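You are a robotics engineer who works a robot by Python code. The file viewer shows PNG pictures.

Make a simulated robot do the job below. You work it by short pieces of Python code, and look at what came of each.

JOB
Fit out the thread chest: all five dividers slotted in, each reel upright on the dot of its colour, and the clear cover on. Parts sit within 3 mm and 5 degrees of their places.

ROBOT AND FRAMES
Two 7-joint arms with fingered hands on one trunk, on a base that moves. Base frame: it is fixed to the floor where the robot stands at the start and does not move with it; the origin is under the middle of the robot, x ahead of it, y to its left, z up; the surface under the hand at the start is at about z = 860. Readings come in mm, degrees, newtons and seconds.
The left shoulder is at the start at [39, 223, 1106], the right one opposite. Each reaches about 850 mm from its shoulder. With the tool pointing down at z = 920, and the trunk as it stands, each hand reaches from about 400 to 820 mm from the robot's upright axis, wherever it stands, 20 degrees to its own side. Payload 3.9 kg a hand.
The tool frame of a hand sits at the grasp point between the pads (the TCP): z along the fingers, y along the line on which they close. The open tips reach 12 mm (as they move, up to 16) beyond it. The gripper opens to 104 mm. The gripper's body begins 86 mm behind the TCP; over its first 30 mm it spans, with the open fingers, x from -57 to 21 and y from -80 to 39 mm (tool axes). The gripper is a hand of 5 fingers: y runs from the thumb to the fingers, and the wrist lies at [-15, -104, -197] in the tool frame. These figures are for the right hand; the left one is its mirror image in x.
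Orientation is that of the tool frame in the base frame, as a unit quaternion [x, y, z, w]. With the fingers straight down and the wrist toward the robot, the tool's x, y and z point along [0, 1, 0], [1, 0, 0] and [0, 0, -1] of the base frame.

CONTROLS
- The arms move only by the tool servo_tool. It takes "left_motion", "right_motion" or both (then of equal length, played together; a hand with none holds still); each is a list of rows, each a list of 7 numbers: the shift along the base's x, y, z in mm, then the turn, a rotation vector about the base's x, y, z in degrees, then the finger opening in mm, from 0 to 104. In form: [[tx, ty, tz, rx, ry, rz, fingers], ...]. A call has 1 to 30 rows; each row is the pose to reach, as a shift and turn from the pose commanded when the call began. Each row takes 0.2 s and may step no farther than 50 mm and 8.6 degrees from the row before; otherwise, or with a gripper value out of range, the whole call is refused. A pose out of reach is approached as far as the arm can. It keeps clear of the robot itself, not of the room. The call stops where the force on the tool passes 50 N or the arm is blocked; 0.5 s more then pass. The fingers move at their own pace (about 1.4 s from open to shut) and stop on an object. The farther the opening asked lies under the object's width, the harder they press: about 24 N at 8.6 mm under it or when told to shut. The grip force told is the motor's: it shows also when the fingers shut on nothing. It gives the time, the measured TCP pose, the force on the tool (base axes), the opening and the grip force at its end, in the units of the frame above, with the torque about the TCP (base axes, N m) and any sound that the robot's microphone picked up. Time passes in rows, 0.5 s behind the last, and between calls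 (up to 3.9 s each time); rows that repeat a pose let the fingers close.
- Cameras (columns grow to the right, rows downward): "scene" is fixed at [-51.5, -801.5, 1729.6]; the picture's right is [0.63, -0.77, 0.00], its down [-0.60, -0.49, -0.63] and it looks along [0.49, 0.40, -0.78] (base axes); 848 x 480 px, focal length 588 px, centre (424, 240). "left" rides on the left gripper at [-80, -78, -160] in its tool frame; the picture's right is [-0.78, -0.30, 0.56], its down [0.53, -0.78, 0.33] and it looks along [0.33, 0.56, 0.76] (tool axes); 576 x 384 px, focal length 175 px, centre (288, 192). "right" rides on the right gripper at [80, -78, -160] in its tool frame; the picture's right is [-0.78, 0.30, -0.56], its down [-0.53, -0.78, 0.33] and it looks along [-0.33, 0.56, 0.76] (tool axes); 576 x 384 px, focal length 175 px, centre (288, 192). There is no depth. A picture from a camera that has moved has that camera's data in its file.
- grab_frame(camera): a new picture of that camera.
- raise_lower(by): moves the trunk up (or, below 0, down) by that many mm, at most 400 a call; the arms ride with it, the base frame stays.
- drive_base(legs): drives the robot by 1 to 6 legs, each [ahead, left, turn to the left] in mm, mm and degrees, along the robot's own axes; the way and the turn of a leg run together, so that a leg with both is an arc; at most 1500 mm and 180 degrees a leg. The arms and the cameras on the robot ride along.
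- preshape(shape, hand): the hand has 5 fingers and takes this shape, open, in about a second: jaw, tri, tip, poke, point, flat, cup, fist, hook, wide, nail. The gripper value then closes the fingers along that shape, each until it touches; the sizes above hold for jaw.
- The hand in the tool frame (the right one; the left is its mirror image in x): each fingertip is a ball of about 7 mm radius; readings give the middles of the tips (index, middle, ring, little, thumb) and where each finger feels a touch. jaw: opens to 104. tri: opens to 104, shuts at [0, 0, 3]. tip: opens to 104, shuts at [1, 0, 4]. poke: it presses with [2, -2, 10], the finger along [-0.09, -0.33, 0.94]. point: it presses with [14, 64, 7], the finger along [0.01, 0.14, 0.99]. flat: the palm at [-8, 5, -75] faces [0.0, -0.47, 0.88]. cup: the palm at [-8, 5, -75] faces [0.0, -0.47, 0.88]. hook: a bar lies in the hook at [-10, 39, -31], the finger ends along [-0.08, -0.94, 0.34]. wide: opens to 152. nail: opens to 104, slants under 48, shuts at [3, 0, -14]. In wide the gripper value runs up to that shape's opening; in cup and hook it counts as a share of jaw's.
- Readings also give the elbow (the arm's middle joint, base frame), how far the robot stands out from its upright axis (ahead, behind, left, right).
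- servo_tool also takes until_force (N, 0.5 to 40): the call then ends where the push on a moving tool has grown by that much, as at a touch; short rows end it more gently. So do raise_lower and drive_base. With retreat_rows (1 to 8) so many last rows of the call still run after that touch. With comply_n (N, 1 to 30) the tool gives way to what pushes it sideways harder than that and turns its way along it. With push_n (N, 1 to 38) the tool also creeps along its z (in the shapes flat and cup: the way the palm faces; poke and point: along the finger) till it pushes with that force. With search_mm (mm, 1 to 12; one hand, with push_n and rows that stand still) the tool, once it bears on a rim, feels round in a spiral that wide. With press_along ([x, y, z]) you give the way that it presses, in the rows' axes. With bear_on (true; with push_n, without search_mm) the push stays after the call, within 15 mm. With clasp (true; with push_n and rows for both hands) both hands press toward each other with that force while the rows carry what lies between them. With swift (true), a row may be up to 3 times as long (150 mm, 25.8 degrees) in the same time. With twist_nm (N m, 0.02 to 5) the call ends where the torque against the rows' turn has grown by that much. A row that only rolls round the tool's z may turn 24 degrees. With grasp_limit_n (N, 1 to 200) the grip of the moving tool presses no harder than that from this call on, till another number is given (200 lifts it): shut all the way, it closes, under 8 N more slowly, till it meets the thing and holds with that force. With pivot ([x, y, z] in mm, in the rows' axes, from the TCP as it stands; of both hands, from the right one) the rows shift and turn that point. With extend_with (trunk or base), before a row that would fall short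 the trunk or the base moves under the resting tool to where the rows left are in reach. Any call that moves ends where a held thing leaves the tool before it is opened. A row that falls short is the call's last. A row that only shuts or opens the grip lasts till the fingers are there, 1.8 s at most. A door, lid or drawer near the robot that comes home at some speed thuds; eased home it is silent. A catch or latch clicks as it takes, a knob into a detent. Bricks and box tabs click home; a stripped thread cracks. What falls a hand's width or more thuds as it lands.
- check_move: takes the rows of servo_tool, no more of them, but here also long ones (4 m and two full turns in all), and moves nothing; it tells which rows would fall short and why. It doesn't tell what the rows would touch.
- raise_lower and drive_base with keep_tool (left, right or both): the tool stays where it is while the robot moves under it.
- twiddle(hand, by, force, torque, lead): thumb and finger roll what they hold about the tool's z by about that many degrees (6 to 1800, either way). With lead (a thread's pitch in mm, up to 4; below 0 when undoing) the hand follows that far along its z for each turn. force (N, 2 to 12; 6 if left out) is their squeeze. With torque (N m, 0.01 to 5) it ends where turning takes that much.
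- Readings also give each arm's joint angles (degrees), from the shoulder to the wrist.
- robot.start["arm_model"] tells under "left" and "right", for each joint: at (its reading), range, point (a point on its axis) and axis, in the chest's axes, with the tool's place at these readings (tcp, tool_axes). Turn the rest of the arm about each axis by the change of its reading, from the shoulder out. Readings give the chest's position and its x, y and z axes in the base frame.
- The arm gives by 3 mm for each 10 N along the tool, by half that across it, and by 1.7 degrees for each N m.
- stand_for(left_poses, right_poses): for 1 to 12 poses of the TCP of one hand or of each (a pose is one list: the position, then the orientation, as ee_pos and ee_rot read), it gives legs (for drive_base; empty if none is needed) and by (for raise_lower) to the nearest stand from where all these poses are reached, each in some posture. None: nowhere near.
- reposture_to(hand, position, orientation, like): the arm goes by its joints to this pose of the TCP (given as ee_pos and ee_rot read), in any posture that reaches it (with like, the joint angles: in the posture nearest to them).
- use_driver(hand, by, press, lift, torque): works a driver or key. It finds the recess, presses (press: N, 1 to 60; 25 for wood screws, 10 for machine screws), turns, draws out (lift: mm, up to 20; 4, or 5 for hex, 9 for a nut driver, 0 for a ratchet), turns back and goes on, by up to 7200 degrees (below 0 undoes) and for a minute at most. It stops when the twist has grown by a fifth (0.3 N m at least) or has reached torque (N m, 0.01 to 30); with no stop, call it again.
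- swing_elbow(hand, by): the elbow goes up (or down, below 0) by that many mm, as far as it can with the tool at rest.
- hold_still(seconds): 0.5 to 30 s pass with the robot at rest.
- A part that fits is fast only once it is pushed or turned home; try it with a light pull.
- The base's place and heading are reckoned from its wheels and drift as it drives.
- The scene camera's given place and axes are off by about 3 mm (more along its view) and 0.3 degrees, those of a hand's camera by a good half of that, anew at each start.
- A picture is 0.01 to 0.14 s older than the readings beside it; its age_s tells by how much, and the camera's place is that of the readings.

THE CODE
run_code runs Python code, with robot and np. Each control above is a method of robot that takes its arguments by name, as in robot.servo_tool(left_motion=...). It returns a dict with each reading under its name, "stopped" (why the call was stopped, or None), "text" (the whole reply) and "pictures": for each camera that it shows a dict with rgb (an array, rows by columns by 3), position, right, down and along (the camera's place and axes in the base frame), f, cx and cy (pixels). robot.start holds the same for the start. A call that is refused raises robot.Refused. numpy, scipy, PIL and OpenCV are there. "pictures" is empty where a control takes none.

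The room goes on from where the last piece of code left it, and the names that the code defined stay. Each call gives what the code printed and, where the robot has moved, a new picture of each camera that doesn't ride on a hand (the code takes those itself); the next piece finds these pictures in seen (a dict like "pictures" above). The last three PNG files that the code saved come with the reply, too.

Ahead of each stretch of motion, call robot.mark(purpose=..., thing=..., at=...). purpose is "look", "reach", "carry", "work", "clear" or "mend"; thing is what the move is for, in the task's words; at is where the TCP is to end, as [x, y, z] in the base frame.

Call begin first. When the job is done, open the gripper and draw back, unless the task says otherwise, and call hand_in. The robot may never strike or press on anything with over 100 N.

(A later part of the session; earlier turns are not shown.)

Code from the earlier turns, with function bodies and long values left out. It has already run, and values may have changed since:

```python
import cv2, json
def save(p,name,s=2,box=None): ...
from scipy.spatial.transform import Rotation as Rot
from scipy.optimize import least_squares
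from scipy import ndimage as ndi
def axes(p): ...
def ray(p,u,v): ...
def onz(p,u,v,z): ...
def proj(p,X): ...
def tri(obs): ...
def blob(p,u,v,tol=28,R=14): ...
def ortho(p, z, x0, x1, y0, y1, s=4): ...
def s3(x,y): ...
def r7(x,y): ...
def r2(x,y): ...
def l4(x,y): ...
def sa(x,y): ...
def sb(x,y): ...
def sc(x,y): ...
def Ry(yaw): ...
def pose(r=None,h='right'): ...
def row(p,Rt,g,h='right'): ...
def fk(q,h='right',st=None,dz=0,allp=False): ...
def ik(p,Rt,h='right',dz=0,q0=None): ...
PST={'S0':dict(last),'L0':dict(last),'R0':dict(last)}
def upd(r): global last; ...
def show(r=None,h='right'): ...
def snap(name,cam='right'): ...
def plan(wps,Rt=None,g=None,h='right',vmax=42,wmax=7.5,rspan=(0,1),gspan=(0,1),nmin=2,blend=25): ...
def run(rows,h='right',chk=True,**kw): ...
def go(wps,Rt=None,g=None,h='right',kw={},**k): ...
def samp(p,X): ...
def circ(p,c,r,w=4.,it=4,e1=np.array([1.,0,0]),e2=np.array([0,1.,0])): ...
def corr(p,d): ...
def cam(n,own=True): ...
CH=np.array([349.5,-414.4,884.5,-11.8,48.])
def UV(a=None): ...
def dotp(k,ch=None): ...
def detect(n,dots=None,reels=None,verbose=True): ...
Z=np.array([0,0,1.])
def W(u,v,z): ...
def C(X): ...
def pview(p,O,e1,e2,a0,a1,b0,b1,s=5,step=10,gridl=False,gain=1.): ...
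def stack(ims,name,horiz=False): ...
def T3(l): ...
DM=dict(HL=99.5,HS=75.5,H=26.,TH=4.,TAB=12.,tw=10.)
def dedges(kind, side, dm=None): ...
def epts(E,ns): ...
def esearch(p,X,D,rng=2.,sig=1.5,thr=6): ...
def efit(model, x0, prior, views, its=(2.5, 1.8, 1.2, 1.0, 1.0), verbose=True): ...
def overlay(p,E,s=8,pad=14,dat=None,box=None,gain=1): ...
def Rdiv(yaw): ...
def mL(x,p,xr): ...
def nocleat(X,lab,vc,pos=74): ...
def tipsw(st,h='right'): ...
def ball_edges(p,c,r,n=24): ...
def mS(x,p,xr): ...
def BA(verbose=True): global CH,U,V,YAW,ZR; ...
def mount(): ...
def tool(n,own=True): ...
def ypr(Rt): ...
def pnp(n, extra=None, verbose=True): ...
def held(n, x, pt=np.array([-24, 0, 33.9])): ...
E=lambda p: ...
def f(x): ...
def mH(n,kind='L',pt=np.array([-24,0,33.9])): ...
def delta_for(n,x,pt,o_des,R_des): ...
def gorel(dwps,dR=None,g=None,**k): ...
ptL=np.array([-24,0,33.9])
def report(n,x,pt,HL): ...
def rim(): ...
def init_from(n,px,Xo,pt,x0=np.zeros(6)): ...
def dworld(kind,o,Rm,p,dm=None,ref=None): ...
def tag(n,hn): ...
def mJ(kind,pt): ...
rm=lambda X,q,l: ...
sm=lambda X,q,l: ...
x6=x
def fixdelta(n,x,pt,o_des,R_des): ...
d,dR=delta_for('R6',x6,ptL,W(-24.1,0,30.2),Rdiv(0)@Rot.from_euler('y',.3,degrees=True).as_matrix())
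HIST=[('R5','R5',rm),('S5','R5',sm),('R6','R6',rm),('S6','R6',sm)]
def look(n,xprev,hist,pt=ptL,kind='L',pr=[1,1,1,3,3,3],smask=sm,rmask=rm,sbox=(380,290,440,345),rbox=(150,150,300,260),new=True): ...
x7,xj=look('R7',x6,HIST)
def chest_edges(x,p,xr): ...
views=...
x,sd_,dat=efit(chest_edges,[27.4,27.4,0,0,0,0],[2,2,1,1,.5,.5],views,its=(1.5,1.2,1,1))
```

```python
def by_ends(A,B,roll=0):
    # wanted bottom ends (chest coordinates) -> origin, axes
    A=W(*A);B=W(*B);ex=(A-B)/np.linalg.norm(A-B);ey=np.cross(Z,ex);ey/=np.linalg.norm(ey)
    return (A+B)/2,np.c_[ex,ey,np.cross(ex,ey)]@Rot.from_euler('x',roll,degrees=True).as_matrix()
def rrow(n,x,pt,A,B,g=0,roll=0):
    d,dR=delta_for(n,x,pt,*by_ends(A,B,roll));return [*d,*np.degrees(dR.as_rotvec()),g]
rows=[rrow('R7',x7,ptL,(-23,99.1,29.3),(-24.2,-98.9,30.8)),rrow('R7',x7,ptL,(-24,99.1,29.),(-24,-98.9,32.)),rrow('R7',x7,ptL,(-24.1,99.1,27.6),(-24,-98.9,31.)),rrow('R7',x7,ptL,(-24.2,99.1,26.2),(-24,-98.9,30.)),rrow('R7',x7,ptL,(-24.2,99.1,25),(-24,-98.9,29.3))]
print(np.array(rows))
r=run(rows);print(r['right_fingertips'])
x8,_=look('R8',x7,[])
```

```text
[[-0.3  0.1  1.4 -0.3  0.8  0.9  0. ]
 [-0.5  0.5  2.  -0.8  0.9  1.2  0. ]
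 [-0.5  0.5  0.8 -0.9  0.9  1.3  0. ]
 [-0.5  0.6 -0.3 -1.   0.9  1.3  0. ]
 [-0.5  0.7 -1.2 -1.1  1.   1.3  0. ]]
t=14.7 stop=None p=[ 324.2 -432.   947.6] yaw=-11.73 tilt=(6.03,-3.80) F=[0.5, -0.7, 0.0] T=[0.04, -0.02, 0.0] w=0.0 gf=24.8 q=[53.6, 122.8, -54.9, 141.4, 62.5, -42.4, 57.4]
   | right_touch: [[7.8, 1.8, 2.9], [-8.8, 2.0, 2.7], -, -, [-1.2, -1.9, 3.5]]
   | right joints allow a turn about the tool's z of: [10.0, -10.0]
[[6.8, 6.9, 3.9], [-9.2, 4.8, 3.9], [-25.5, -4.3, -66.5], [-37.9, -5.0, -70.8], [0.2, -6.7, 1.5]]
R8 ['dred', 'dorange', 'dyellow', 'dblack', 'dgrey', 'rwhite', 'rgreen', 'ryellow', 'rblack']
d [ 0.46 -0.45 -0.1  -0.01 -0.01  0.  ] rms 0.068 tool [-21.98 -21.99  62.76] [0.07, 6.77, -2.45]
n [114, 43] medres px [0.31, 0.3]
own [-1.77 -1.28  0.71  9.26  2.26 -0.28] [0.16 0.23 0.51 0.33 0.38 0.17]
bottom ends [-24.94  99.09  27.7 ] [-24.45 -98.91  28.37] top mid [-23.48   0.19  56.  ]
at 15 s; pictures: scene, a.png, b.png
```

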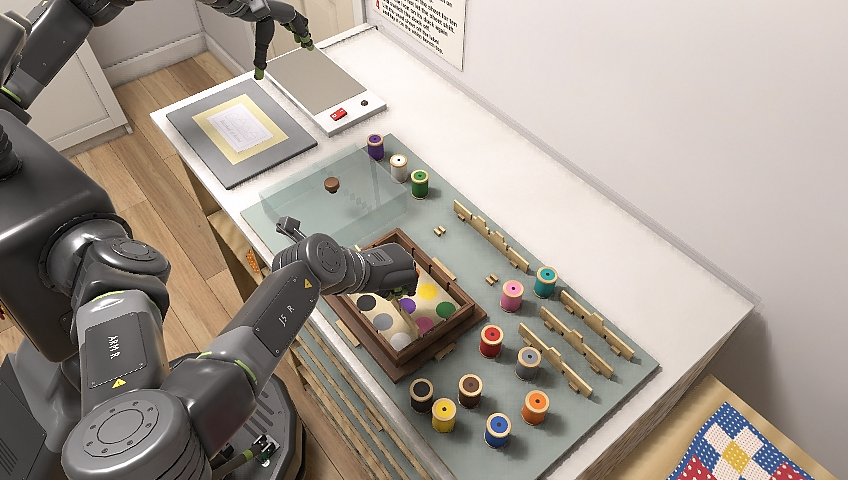

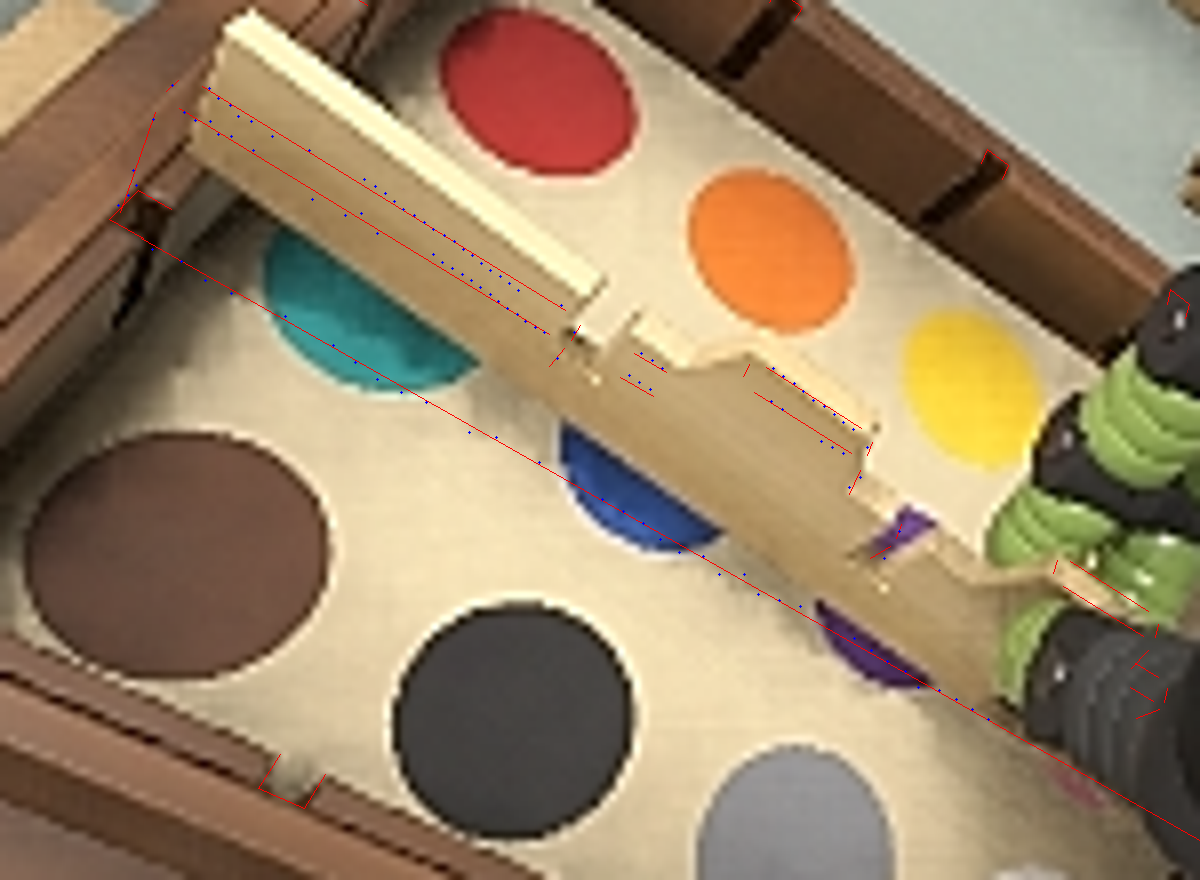

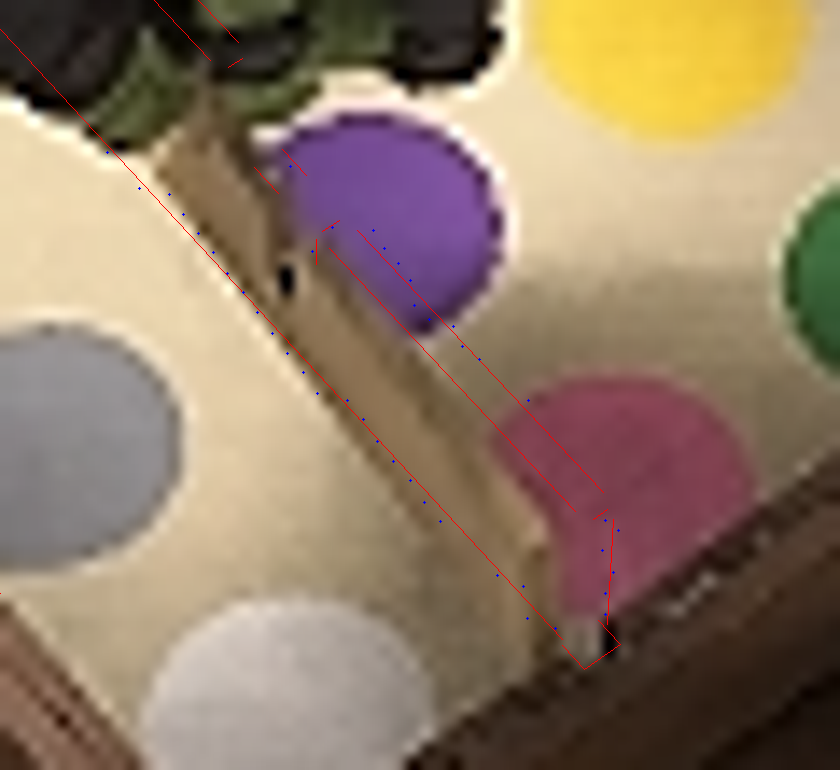

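```python
robot.mark(purpose='mend',thing='first long divider',at=W(-22,-22,67).round().tolist())
r=run([[0,0,4.5,0,0,0,0]]*7,grasp_limit_n=8);print(r['right_fingertips'])
def search_pose(n,x0,pt,kind='L',rmask=rm,yaws=np.arange(-9,12,1.5)):
    p=tag(n,n);m=mJ(kind,pt);im=cv2.GaussianBlur(np.asarray(p['rgb']).astype(np.float32),(0,0),.8).mean(2)
    best=[]
    for y in np.arange(-10,12,.3):
      for ro in np.arange(-4,13,2.):
       for pi in np.arange(-4,5,1.):
        x=np.array([*x0[:3],ro,pi,y]);o,Rm=held(n,x,pt);HL=99 if kind=='L' else 75
        a=np.linspace(54 if kind=='L' else 18,HL-3,14)
        side=1 if (np.array(p['position'])-o)@Rm[:,1]>0 else -1
        def sm_(t,z,aa=a):
            q=proj(p,o+np.c_[aa,np.full_like(aa,t*side),np.full_like(aa,z)]@Rm.T)-.5
            return ndi.map_coordinates(im,[q[:,1],q[:,0]],order=1)
        top=sm_(0,28);f1=sm_(2,23);f2=sm_(2,4);f3=sm_(2,-4)
        best.append((np.mean(np.minimum(top-f1,70))-.7*np.mean(np.abs(f1-f2))+.3*np.mean(np.minimum(np.abs(f3-f2),40)),tuple(x)))
    return np.array(max(best)[1])
snap('R9');snap('S9','scene');pnp('R9')
import time;t0=time.time();x0=search_pose('R9',x7,ptL);print(x0,time.time()-t0)
x9,_=look('R9',x0,[],new=False)
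```

```text
t=16.3 stop=None p=[ 324.1 -432.1  952. ] yaw=-11.72 tilt=(5.94,-3.87) F=[0.1, 0.0, 0.0] T=[-0.02, 0.0, -0.01] w=0.0 gf=8.6 q=[53.5, 123.2, -54.1, 141.3, 63.7, -42.5, 56.7]
   | right_mean force: [-0.11, 0.14, 0.02]
   | right_touch: [[9.1, 2.4, 3.0], [-7.4, -1.2, 2.5], -, -, [-0.4, -4.3, 3.0]]
   | right joints allow a turn about the tool's z of: [10.0, -10.0]
[[8.5, 6.6, 4.0], [-9.3, 4.6, 3.5], [-25.5, -4.3, -66.5], [-37.9, -5.0, -70.8], [-0.1, -9.3, 2.3]]
R9 ['dred', 'dorange', 'dyellow', 'dblack', 'dgrey', 'rwhite', 'rgreen', 'rblack']
d [ 0.42 -0.49 -0.7   0.01  0.07  0.08] rms 0.038 tool [-22.42 -22.23  66.83] [0.06, 6.74, -2.6]
[-1.5 -1.7  0.8  2.  -4.   8.6] 7.186613321304321
R9 ['dred', 'dorange', 'dyellow', 'dblack', 'dgrey', 'rwhite', 'rgreen', 'rblack']
d [ 0.42 -0.49 -0.7   0.01  0.07  0.08] rms 0.038 tool [-22.42 -22.23  66.83] [0.06, 6.74, -2.6]
n [141, 49] medres px [0.09, 0.1]
own [-0.08 -2.97  1.92  0.78  0.42  7.23] [0.18 0.17 0.45 0.19 0.25 0.09]
bottom ends [-5.78 98.29 28.01] [-31.25 -98.01  32.65] top mid [-21.44   1.17  58.16]
at 16 s; pictures: scene, a.png, b.png
```

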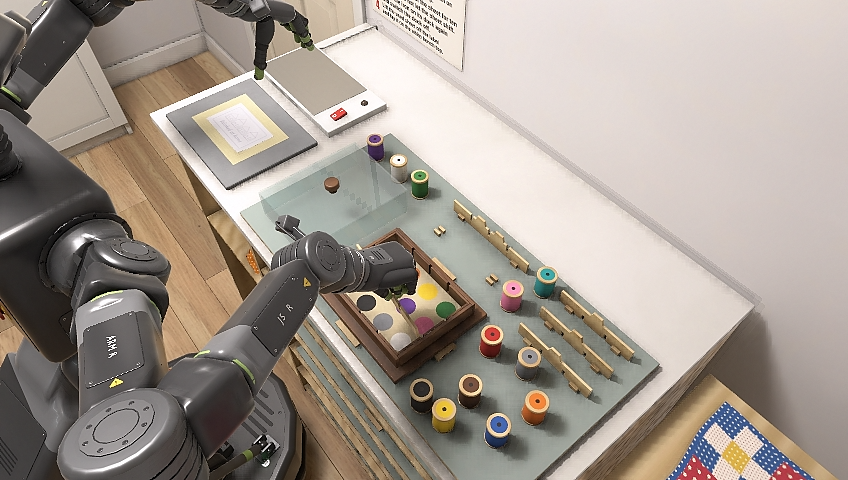

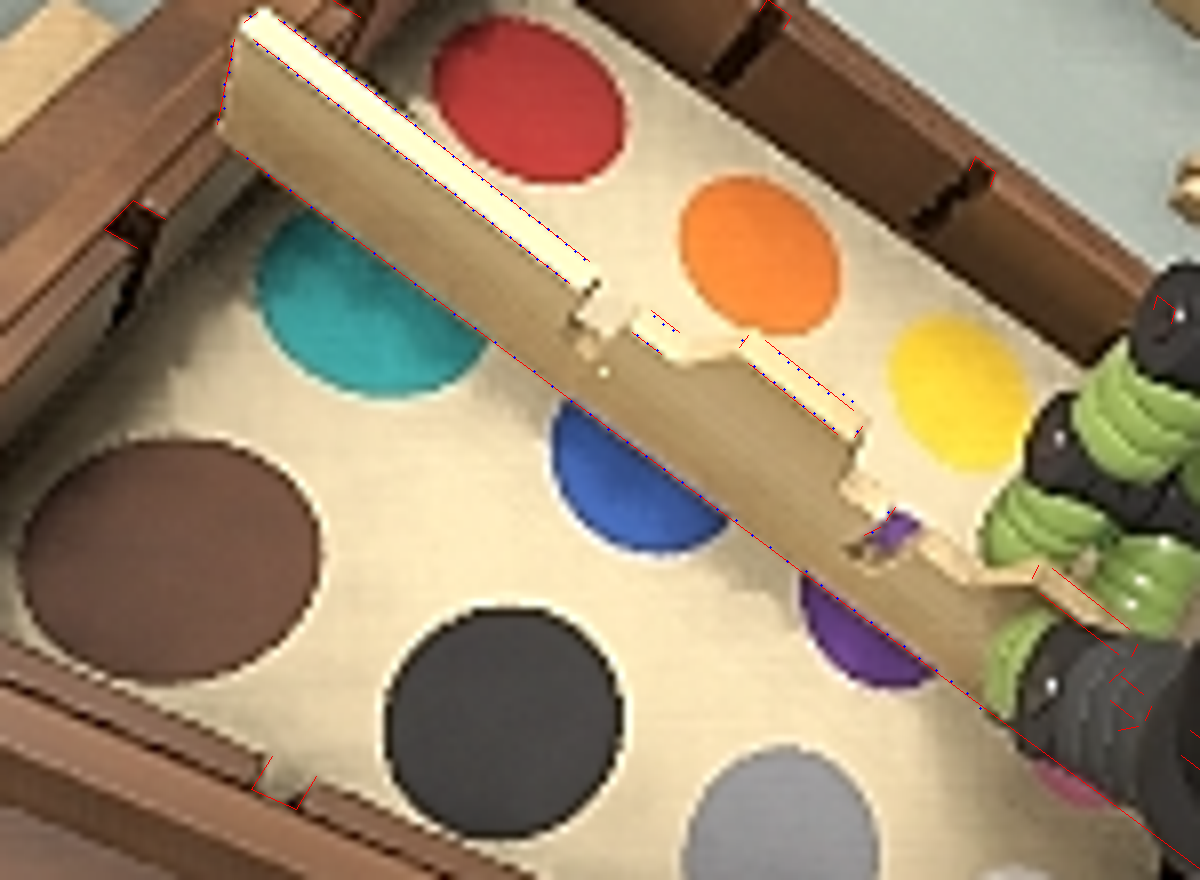

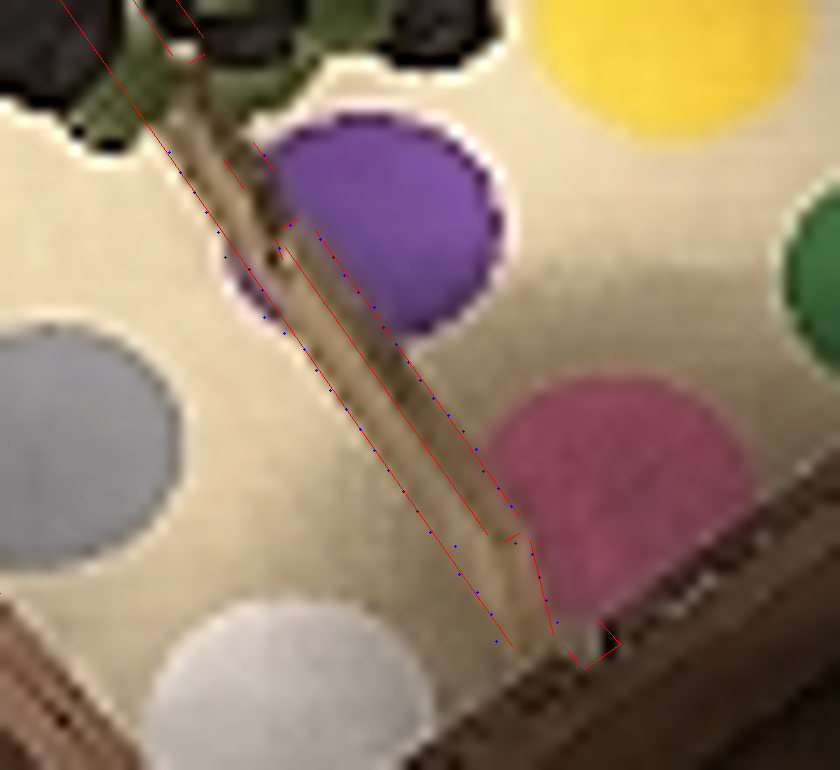

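```python
robot.mark(purpose='carry',thing='first long divider',at=W(-22,-23,36).round().tolist())
rows=[rrow('R9',x9,ptL,(-8,98.4,31.5),(-30.5,-98.1,34),roll=-4.5),rrow('R9',x9,ptL,(-15,98.8,32.5),(-27.5,-98.6,33.5),roll=-2),rrow('R9',x9,ptL,(-22,99,32),(-25,-99,33),roll=0),rrow('R9',x9,ptL,(-24,99,31.5),(-24,-99,33))]
# keep the turn about the long axis monotone
rows=np.array(rows);print(rows)
```

```text
[[ 0.5 -0.7  2.2  1.1  1.4  0.8  0. ]
 [ 1.1 -1.3  2.2  2.3  3.7  3.7  0. ]
 [ 1.2 -1.4  1.6  2.7  5.7  6.4  0. ]
 [ 1.1 -1.3  1.4  2.6  5.8  7.3  0. ]]
at 16 s; pictures: none, as the robot has not moved
```

```python
r=run(np.r_[rows,rows[-1:],rows[-1:]]);print(r['right_fingertips'])
x10,_=look('R10',x9,[])
```

```text
t=17.8 stop=None p=[ 324.5 -433.   953.4] yaw=-4.61 tilt=(0.77,-1.00) F=[0.1, 0.0, -0.6] T=[-0.01, 0.0, 0.01] w=0.0 gf=8.1 q=[48.3, 123.1, -49.3, 134.8, 83.1, -39.4, 36.0]
   | right_mean force: [0.28, 0.33, -0.41]
   | right_touch: [[9.4, 2.4, 3.9], [-9.0, -1.5, 3.8], -, -, [-0.9, -4.7, 2.5]]
   | right joints allow a turn about the tool's z of: [150.0, -130.0]
[[8.5, 6.6, 4.0], [-10.0, 3.3, 4.1], [-25.5, -4.3, -66.5], [-37.9, -5.0, -70.8], [-0.1, -9.3, 2.3]]
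R10 ['dred', 'dorange', 'dyellow', 'dblack', 'dgrey', 'rwhite', 'rgreen', 'ryellow', 'rbrown', 'rblack']
d [ 0.45  0.14 -0.23  0.01  0.03  0.01] rms 0.06 tool [-20.37 -22.96  68.96] [7.29, 1.07, -0.8]
n [141, 49] medres px [0.1, 0.09]
own [-0.41 -3.    1.31  1.27 -0.52  6.9 ] [0.21 0.27 0.65 0.19 0.34 0.14]
bottom ends [-24.17  98.37  30.71] [-22.88 -99.57  35.56] top mid [-23.45   0.09  61.13]
at 18 s; pictures: scene, a.png, b.png
```

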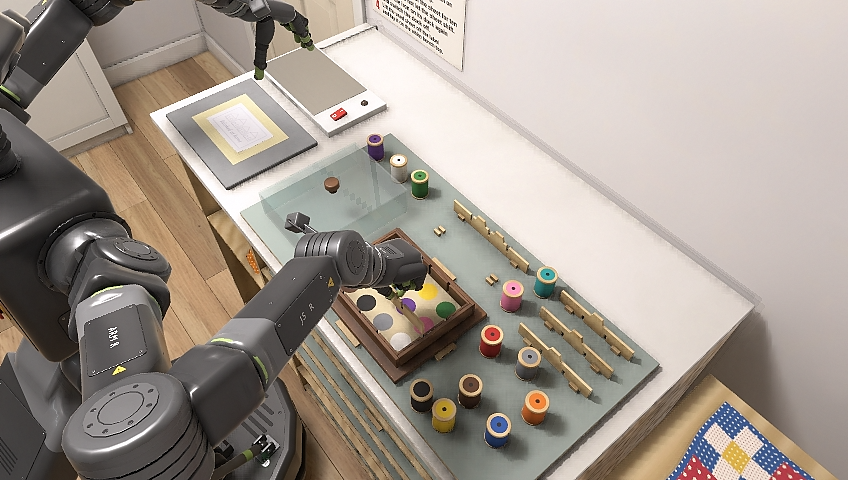

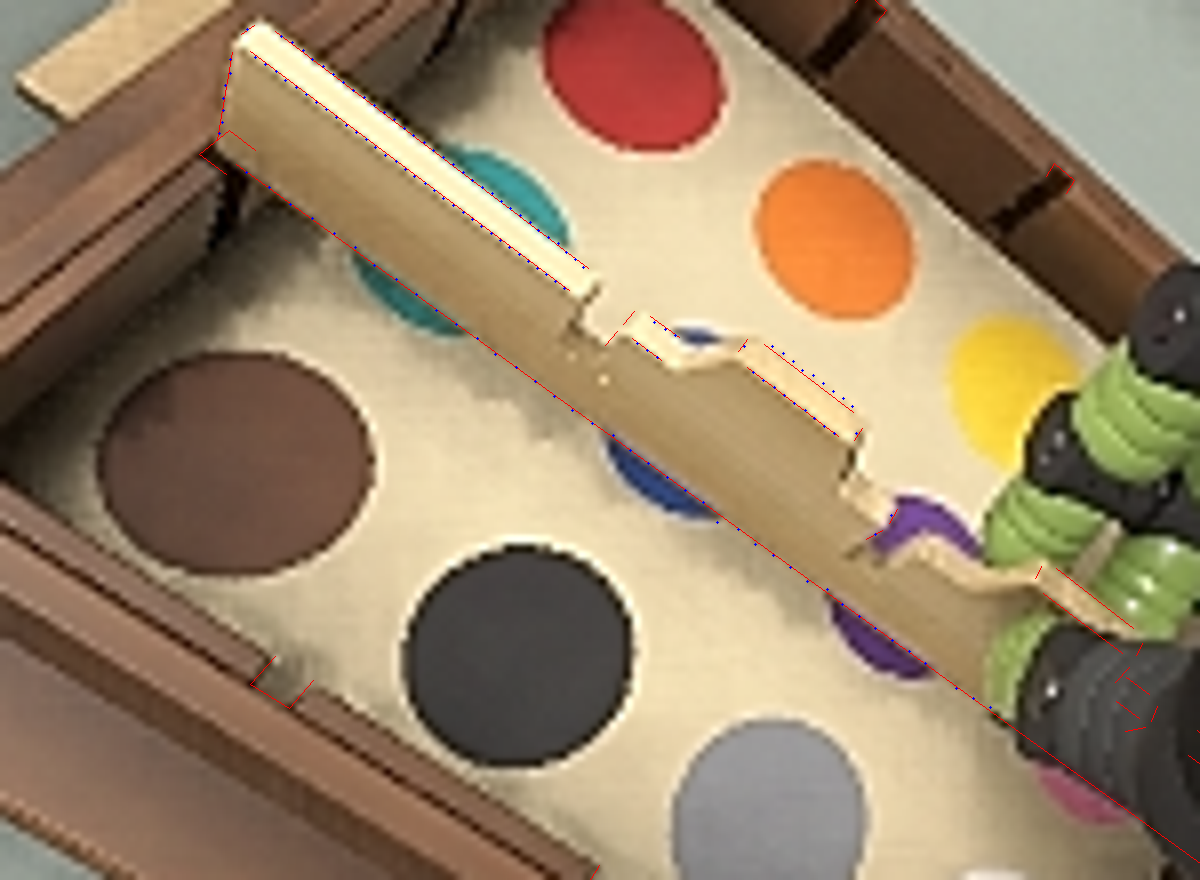

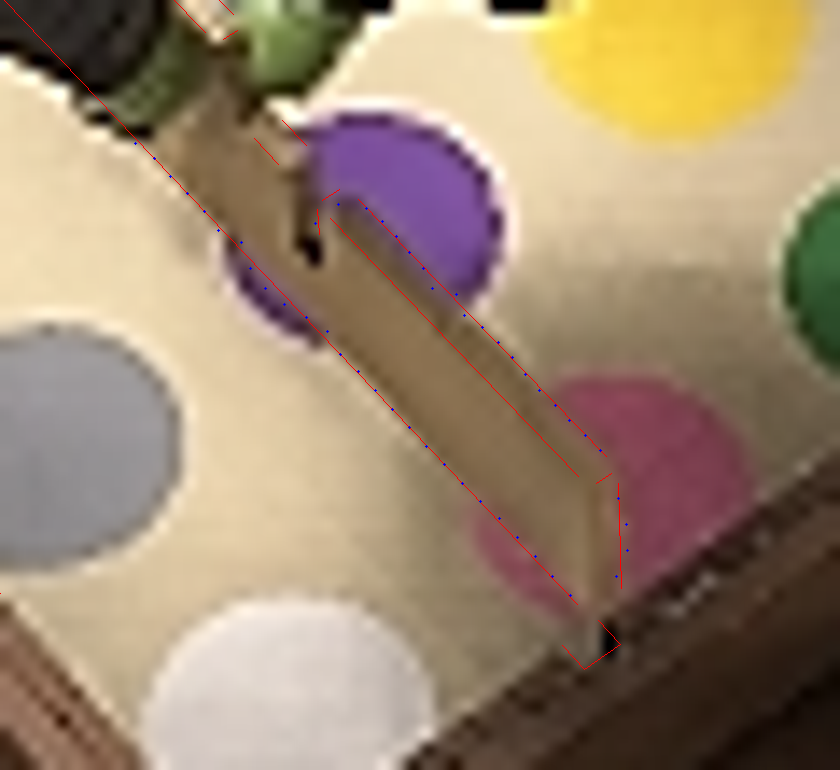

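```python
rows=[rrow('R10',x10,ptL,(-24.1,98.6,29),(-23.6,-99.3,34)),rrow('R10',x10,ptL,(-24.1,98.7,27),(-24,-99.2,32)),rrow('R10',x10,ptL,(-24.1,98.8,24.7),(-24,-99.1,29.6))]
print(np.array(rows))
r=run(rows);print(r['right_fingertips'])
rm2=lambda X,q,l:(q[:,0]<274)&~((np.abs(C(X)[:,1])>94)&(C(X)[:,2]<29))
x11,_=look('R11',x10,[],rmask=rm2,smask=lambda X,q,l:(q[:,1]>300)&(l!='tf')&(q[:,0]*.6+q[:,1]*.8<420*.6+333*.8))
```

```text
[[-0.5  0.4 -1.6 -0.1 -0.2 -0.2  0. ]
 [-0.7  0.5 -3.6 -0.1 -0.2 -0.3  0. ]
 [-0.7  0.6 -6.  -0.  -0.2 -0.3  0. ]]
t=18.8 stop=None p=[ 324.7 -431.1  948.6] yaw=-5.10 tilt=(0.85,-0.93) F=[-0.1, -1.2, 1.7] T=[0.04, 0.0, -0.01] w=0.0 gf=8.4 q=[48.1, 122.9, -50.4, 135.4, 80.6, -38.8, 38.3]
   | right_touch: [[9.3, 2.1, 4.5], [-8.3, 0.1, 4.3], -, -, [-0.9, -3.3, 4.6]]
   | right joints allow a turn about the tool's z of: [60.0, -130.0]
[[8.5, 6.6, 4.0], [-10.3, 5.0, 3.8], [-25.5, -4.3, -66.5], [-37.9, -5.0, -70.8], [-0.3, -9.0, 2.5]]
R11 ['dred', 'dorange', 'dbrown', 'dblack', 'dgrey', 'dwhite', 'rwhite', 'rgreen', 'ryellow', 'rblack']
d [-0.   -0.15 -0.76 -0.09 -0.02  0.07] rms 0.068 tool [-22.01 -22.38  62.71] [6.71, 0.96, -0.71]
n [144, 49] medres px [0.1, 0.1]
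own [-1.04 -2.44  1.68  0.92  0.38  4.46] [0.18 0.26 0.56 0.2  0.26 0.11]
bottom ends [-29.08  98.94  26.24] [-21.36 -98.9   27.64] top mid [-25.22   0.22  54.94]
at 19 s; pictures: scene, a.png, b.png
```

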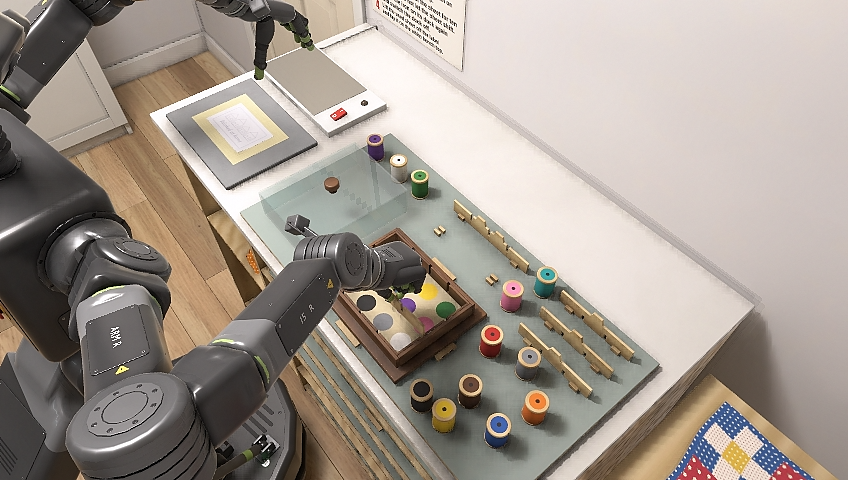

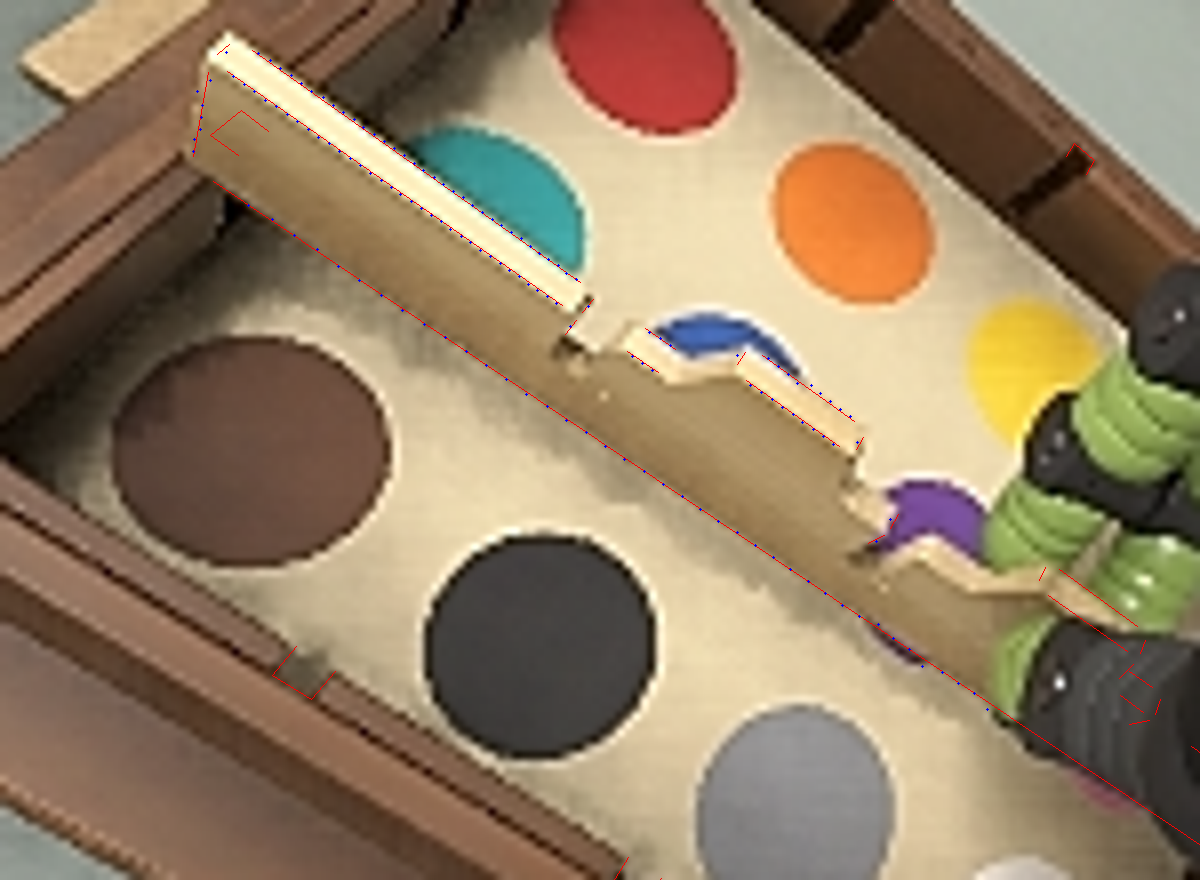

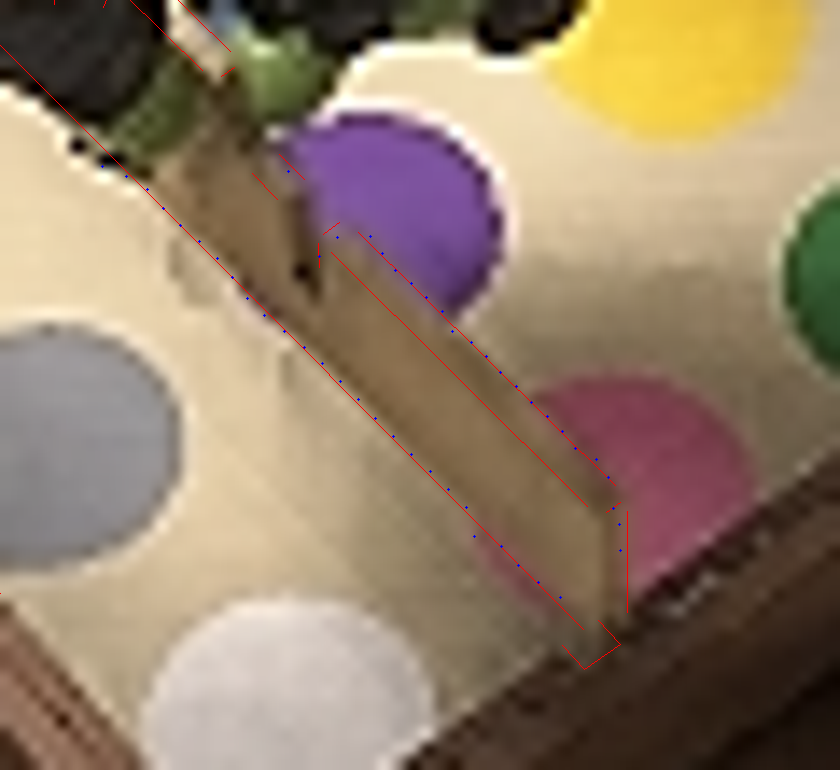

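```python
def snap_ends(n,x,pt,HL,zl=None,zr=None):
    # slide the estimate along the hand camera's lines of sight so that the ends have the known heights
    o,Rm=held(n,x,pt);c=np.array(cam(n)['position']);out=[]
    for s,z in((1,zl),(-1,zr)):
        e=o+Rm@[s*HL,0,0]
        if z is not None:e=c+(e-c)*(CH[2]+z-c[2])/(e[2]-c[2])
        out.append(e)
    def f(y):
        o2,R2=held(n,y,pt);return np.r_[o2+R2@[HL,0,0]-out[0],o2+R2@[-HL,0,0]-out[1],(y[3]-x[3])]
    return least_squares(f,x).x
x11s=snap_ends('R11',x11,ptL,99,27.4,27.5);report('R11',x11s,ptL,99)
robot.mark(purpose='work',thing='first long divider',at=W(-22,-23,36).round().tolist())
rows=[rrow('R11',x11s,ptL,(-29.3,98.8,26.6),(-22,-99.1,31.5))]
for t in np.linspace(0,1,7)[1:]:rows.append(rrow('R11',x11s,ptL,(-29.3+8.3*t,98.8,26.6-1.6*t),(-22-2*t,-99.1,32)))
print(np.array(rows))
r=run(rows);print(r['right_fingertips'])
sm2=lambda X,q,l:(q[:,1]>300)&(l!='tf')&(q[:,0]*.6+q[:,1]*.8<420*.6+333*.8)
x12,_=look('R12',x11s,[],rmask=rm2,smask=sm2)
```

```text
bottom ends [-29.57  98.73  27.4 ] [-21.29 -99.1   27.5 ] top mid [-25.42  -0.17  55.45]
[[-0.2  0.9  2.1 -1.4  0.2 -0.3  0. ]
 [ 0.2  1.   2.3 -1.6  0.3 -0.8  0. ]
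 [ 0.5  0.9  2.2 -1.7  0.3 -1.3  0. ]
 [ 0.8  0.9  2.1 -1.7  0.3 -1.8  0. ]
 [ 1.2  0.8  2.  -1.8  0.3 -2.3  0. ]
 [ 1.5  0.8  1.9 -1.9  0.3 -2.8  0. ]
 [ 1.9  0.7  1.8 -2.   0.4 -3.3  0. ]]
t=20.4 stop=None p=[ 326.3 -430.7  949.1] yaw=-8.09 tilt=(0.45,-2.79) F=[0.1, 0.2, -0.3] T=[0.01, 0.01, 0.01] w=0.0 gf=8.3 q=[47.0, 121.7, -47.8, 136.8, 75.4, -43.1, 45.6]
   | right_touch: [[9.3, 1.2, 4.3], [-9.7, 0.2, 4.3], -, -, [-1.4, -2.9, 3.9]]
   | right joints allow a turn about the tool's z of: [60.0, -130.0]
[[7.7, 6.8, 4.5], [-10.3, 5.0, 3.8], [-25.5, -4.3, -66.5], [-37.9, -5.0, -70.8], [-0.8, -8.4, 3.5]]
R12 ['dred', 'dorange', 'dyellow', 'dbrown', 'dblack', 'dgrey', 'rwhite', 'rgreen', 'ryellow', 'rblack']
d [ 0.64 -0.11 -0.6   0.02  0.02 -0.05] rms 0.064 tool [-19.79 -21.45  63.82] [3.84, 1.02, -2.65]
n [147, 47] medres px [0.1, 0.09]
own [-1.18 -3.71 -0.3   1.15  1.58  3.42] [0.13 0.24 0.56 0.18 0.28 0.12]
bottom ends [-24.34  99.45  27.83] [-23.03 -98.51  31.7 ] top mid [-23.6    1.02  57.76]
at 20 s; pictures: scene, a.png, b.png
```

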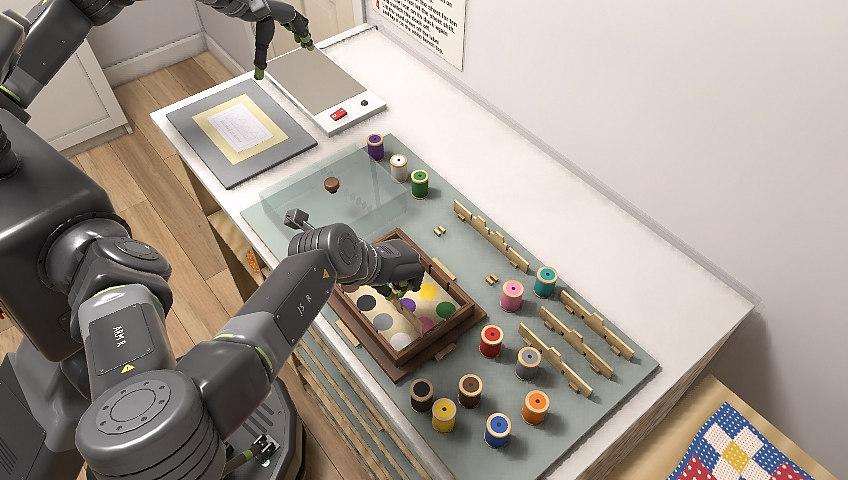

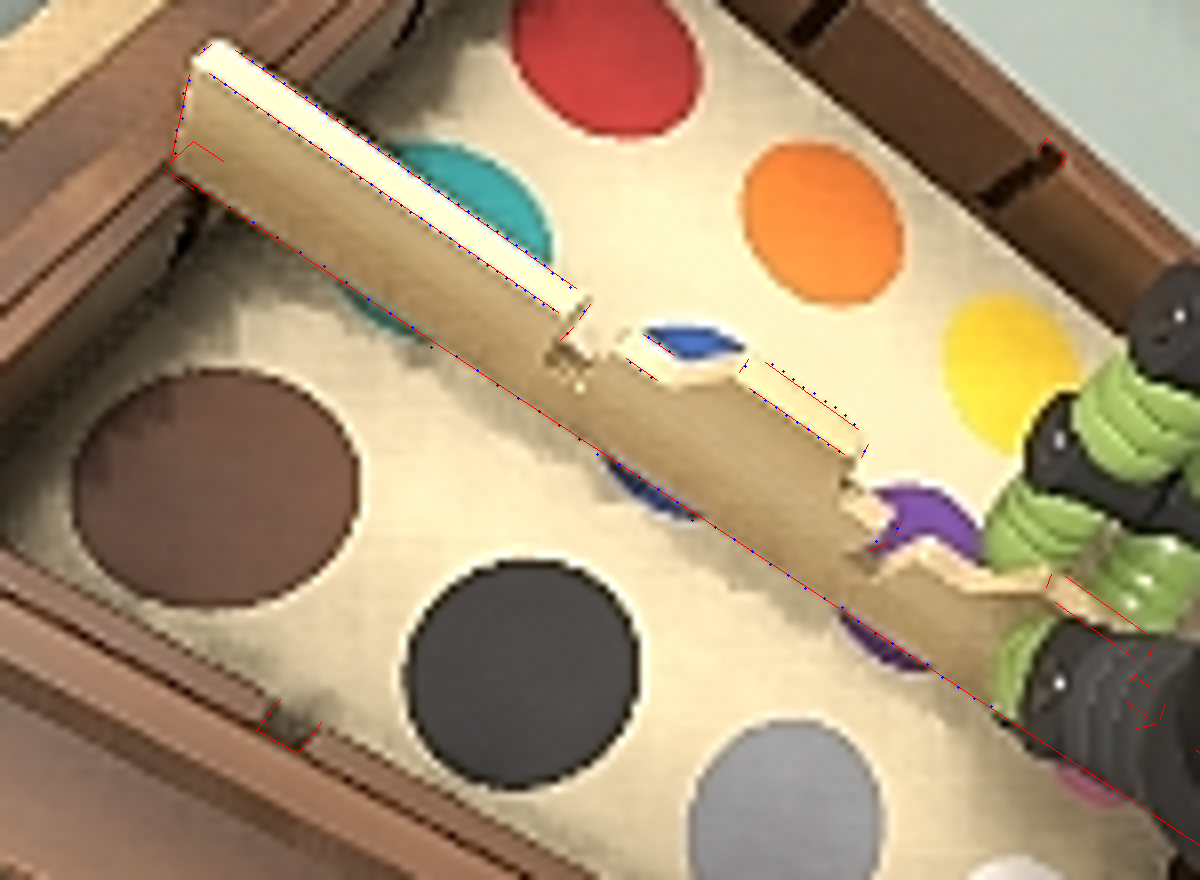

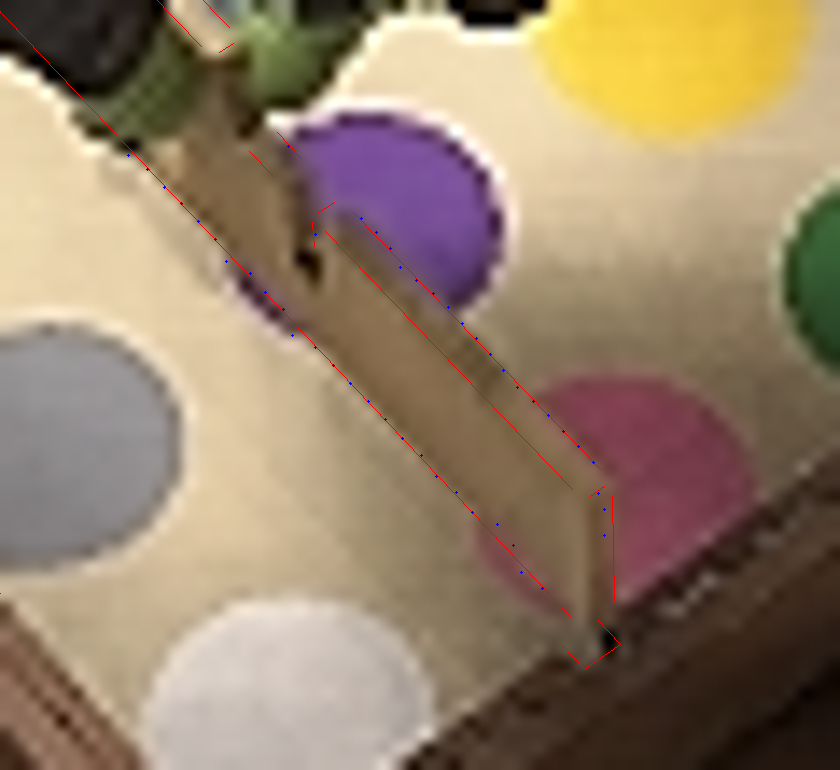

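```python
rows=[rrow('R12',x12,ptL,(-24.2,98.7,26.3),(-23.5,-99.2,31.5)),rrow('R12',x12,ptL,(-24.2,98.6,24.3),(-23.9,-99.3,30.5)),rrow('R12',x12,ptL,(-24.1,98.6,22.5),(-24,-99.3,29.5))]
print(np.array(rows))
r=run(rows);print(r['right_fingertips'])
x13,_=look('R13',x12,[],rmask=rm2,smask=sm2)
```

```text
[[-0.4 -0.4 -0.7 -0.4 -0.1 -0.2  0. ]
 [-0.7 -0.3 -2.1 -0.7 -0.1 -0.3  0. ]
 [-0.7 -0.2 -3.4 -0.9 -0.  -0.3  0. ]]
t=21.3 stop=None p=[ 325.2 -430.6  946.4] yaw=-8.41 tilt=(0.11,-3.99) F=[0.5, 0.5, 0.1] T=[-0.02, 0.0, -0.03] w=0.0 gf=8.7 q=[46.6, 121.2, -47.7, 137.7, 72.3, -44.4, 48.2]
   | right_touch: [[9.1, 0.7, 4.9], [-8.7, 0.0, 4.1], -, -, [-1.5, -2.9, 4.2]]
   | right joints allow a turn about the tool's z of: [50.0, -140.0]
[[7.7, 6.8, 4.5], [-10.3, 5.0, 3.8], [-25.5, -4.3, -66.5], [-37.9, -5.0, -70.8], [-0.8, -8.4, 3.5]]
R13 ['dred', 'dorange', 'dyellow', 'dblack', 'dgrey', 'dwhite', 'rgreen', 'ryellow', 'rblack']
d [ 1.03 -0.02 -0.36  0.07  0.08 -0.01] rms 0.071 tool [-20.98 -21.85  60.24] [3.35, 1.15, -3.97]
n [147, 47] medres px [0.1, 0.06]
own [-1.28 -3.5   0.1   1.19  1.74  3.3 ] [0.15 0.23 0.54 0.19 0.3  0.12]
bottom ends [-24.44  98.22  21.42] [-24.46 -99.63  29.27] top mid [-24.41   0.41  53.32]
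at 21 s; pictures: scene, a.png, b.png
```

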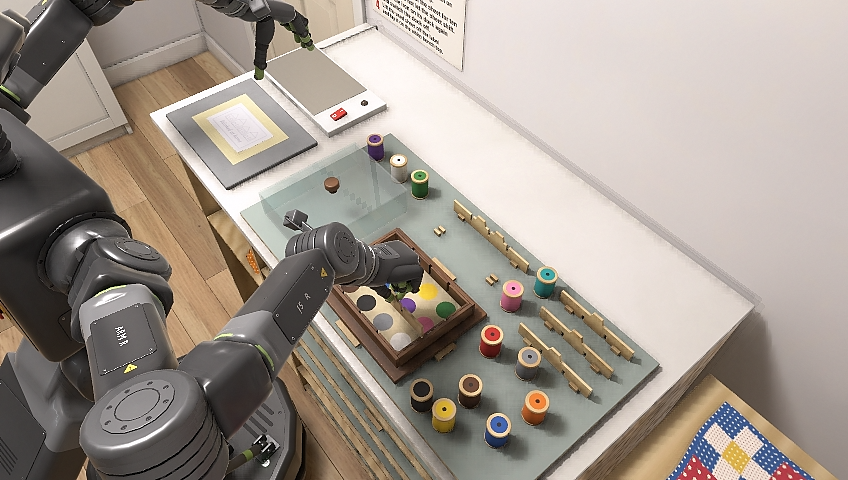

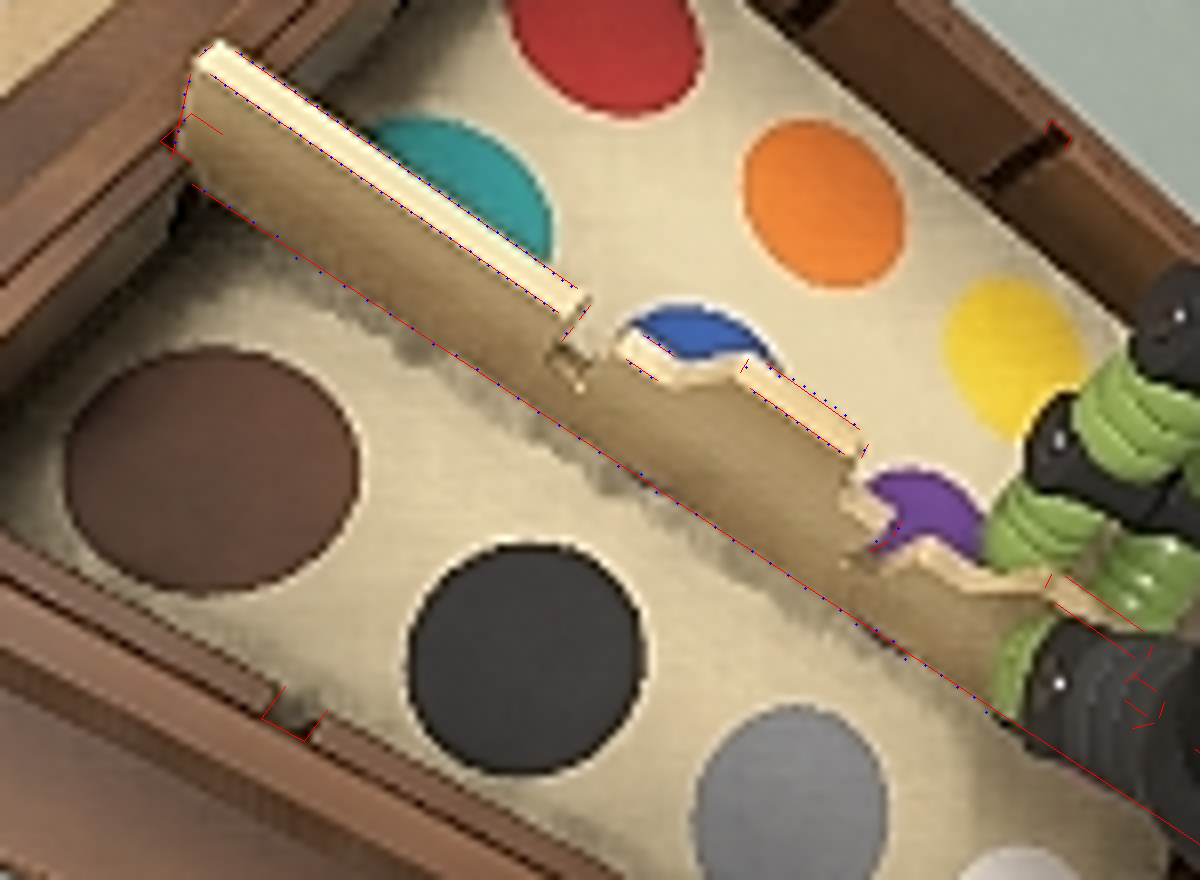

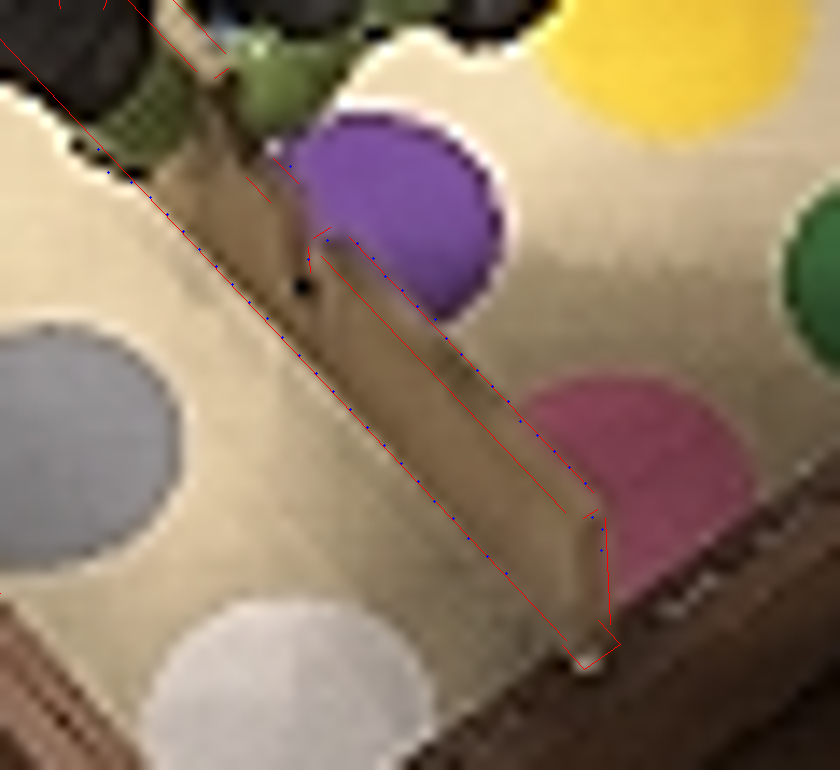

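```python
rows=[rrow('R13',x13,ptL,(-24.2,98.8,21.4),(-24.0,-99.1,28.3)),rrow('R13',x13,ptL,(-24.1,98.9,21.2),(-24,-99.05,26)),rrow('R13',x13,ptL,(-24,99,20.5),(-24,-99,23))]
for z in(18,14,10,6,2,-1,-3):rows.append(rrow('R13',x13,ptL,(-24,99,z),(-24,-99,z)))
r=run(rows,until_force=3);print(r['right_fingertips'])
x14,_=look('R14',x13,[],rmask=rm2,smask=sm2)
```

```text
t=24.0 stop=stopped in row 10 (right hand): the force on the tool changed by as much as was asked; the commanded pose now lies on the row's line, as far along as the tool got p=[ 326.  -431.2  919.1] yaw=-8.58 tilt=(1.08,-1.79) F=[-1.8, -1.7, 2.2] T=[-0.01, 0.02, -0.02] w=0.0 gf=7.9 q=[47.1, 119.5, -54.0, 137.2, 66.5, -40.0, 51.3]
   | right_touch: [[9.5, 0.5, 2.9], [-8.8, 0.1, 4.1], -, -, [-0.7, -4.3, 4.0]]
   | right joints allow a turn about the tool's z of: [60.0, -10.0]
   | stopped in row 10 (right hand): the force on the tool changed by as much as was asked; the commanded pose now lies on the row's line, as far along as the tool got
[[9.5, 6.5, 4.6], [-10.3, 5.0, 3.8], [-25.5, -4.3, -66.5], [-37.9, -5.0, -70.8], [-0.7, -9.6, 2.6]]
R14 ['dred', 'dorange', 'dblack', 'dgrey', 'rgreen', 'rteal', 'ryellow', 'rblack']
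d [ 0.03  0.1  -0.12 -0.01 -0.03 -0.04] rms 0.078 tool [-19.69 -21.77  34.65] [3.29, 1.42, -1.52]
n [143, 47] medres px [0.07, 0.09]
own [-1.41 -4.29 -0.05  2.46  3.5   2.42] [0.14 0.21 0.48 0.18 0.45 0.2 ]
bottom ends [-26.38 100.62   4.85] [-23.47 -97.25  -1.73] top mid [-24.36   0.76  29.54]
at 24 s; pictures: scene, a.png, b.png
```

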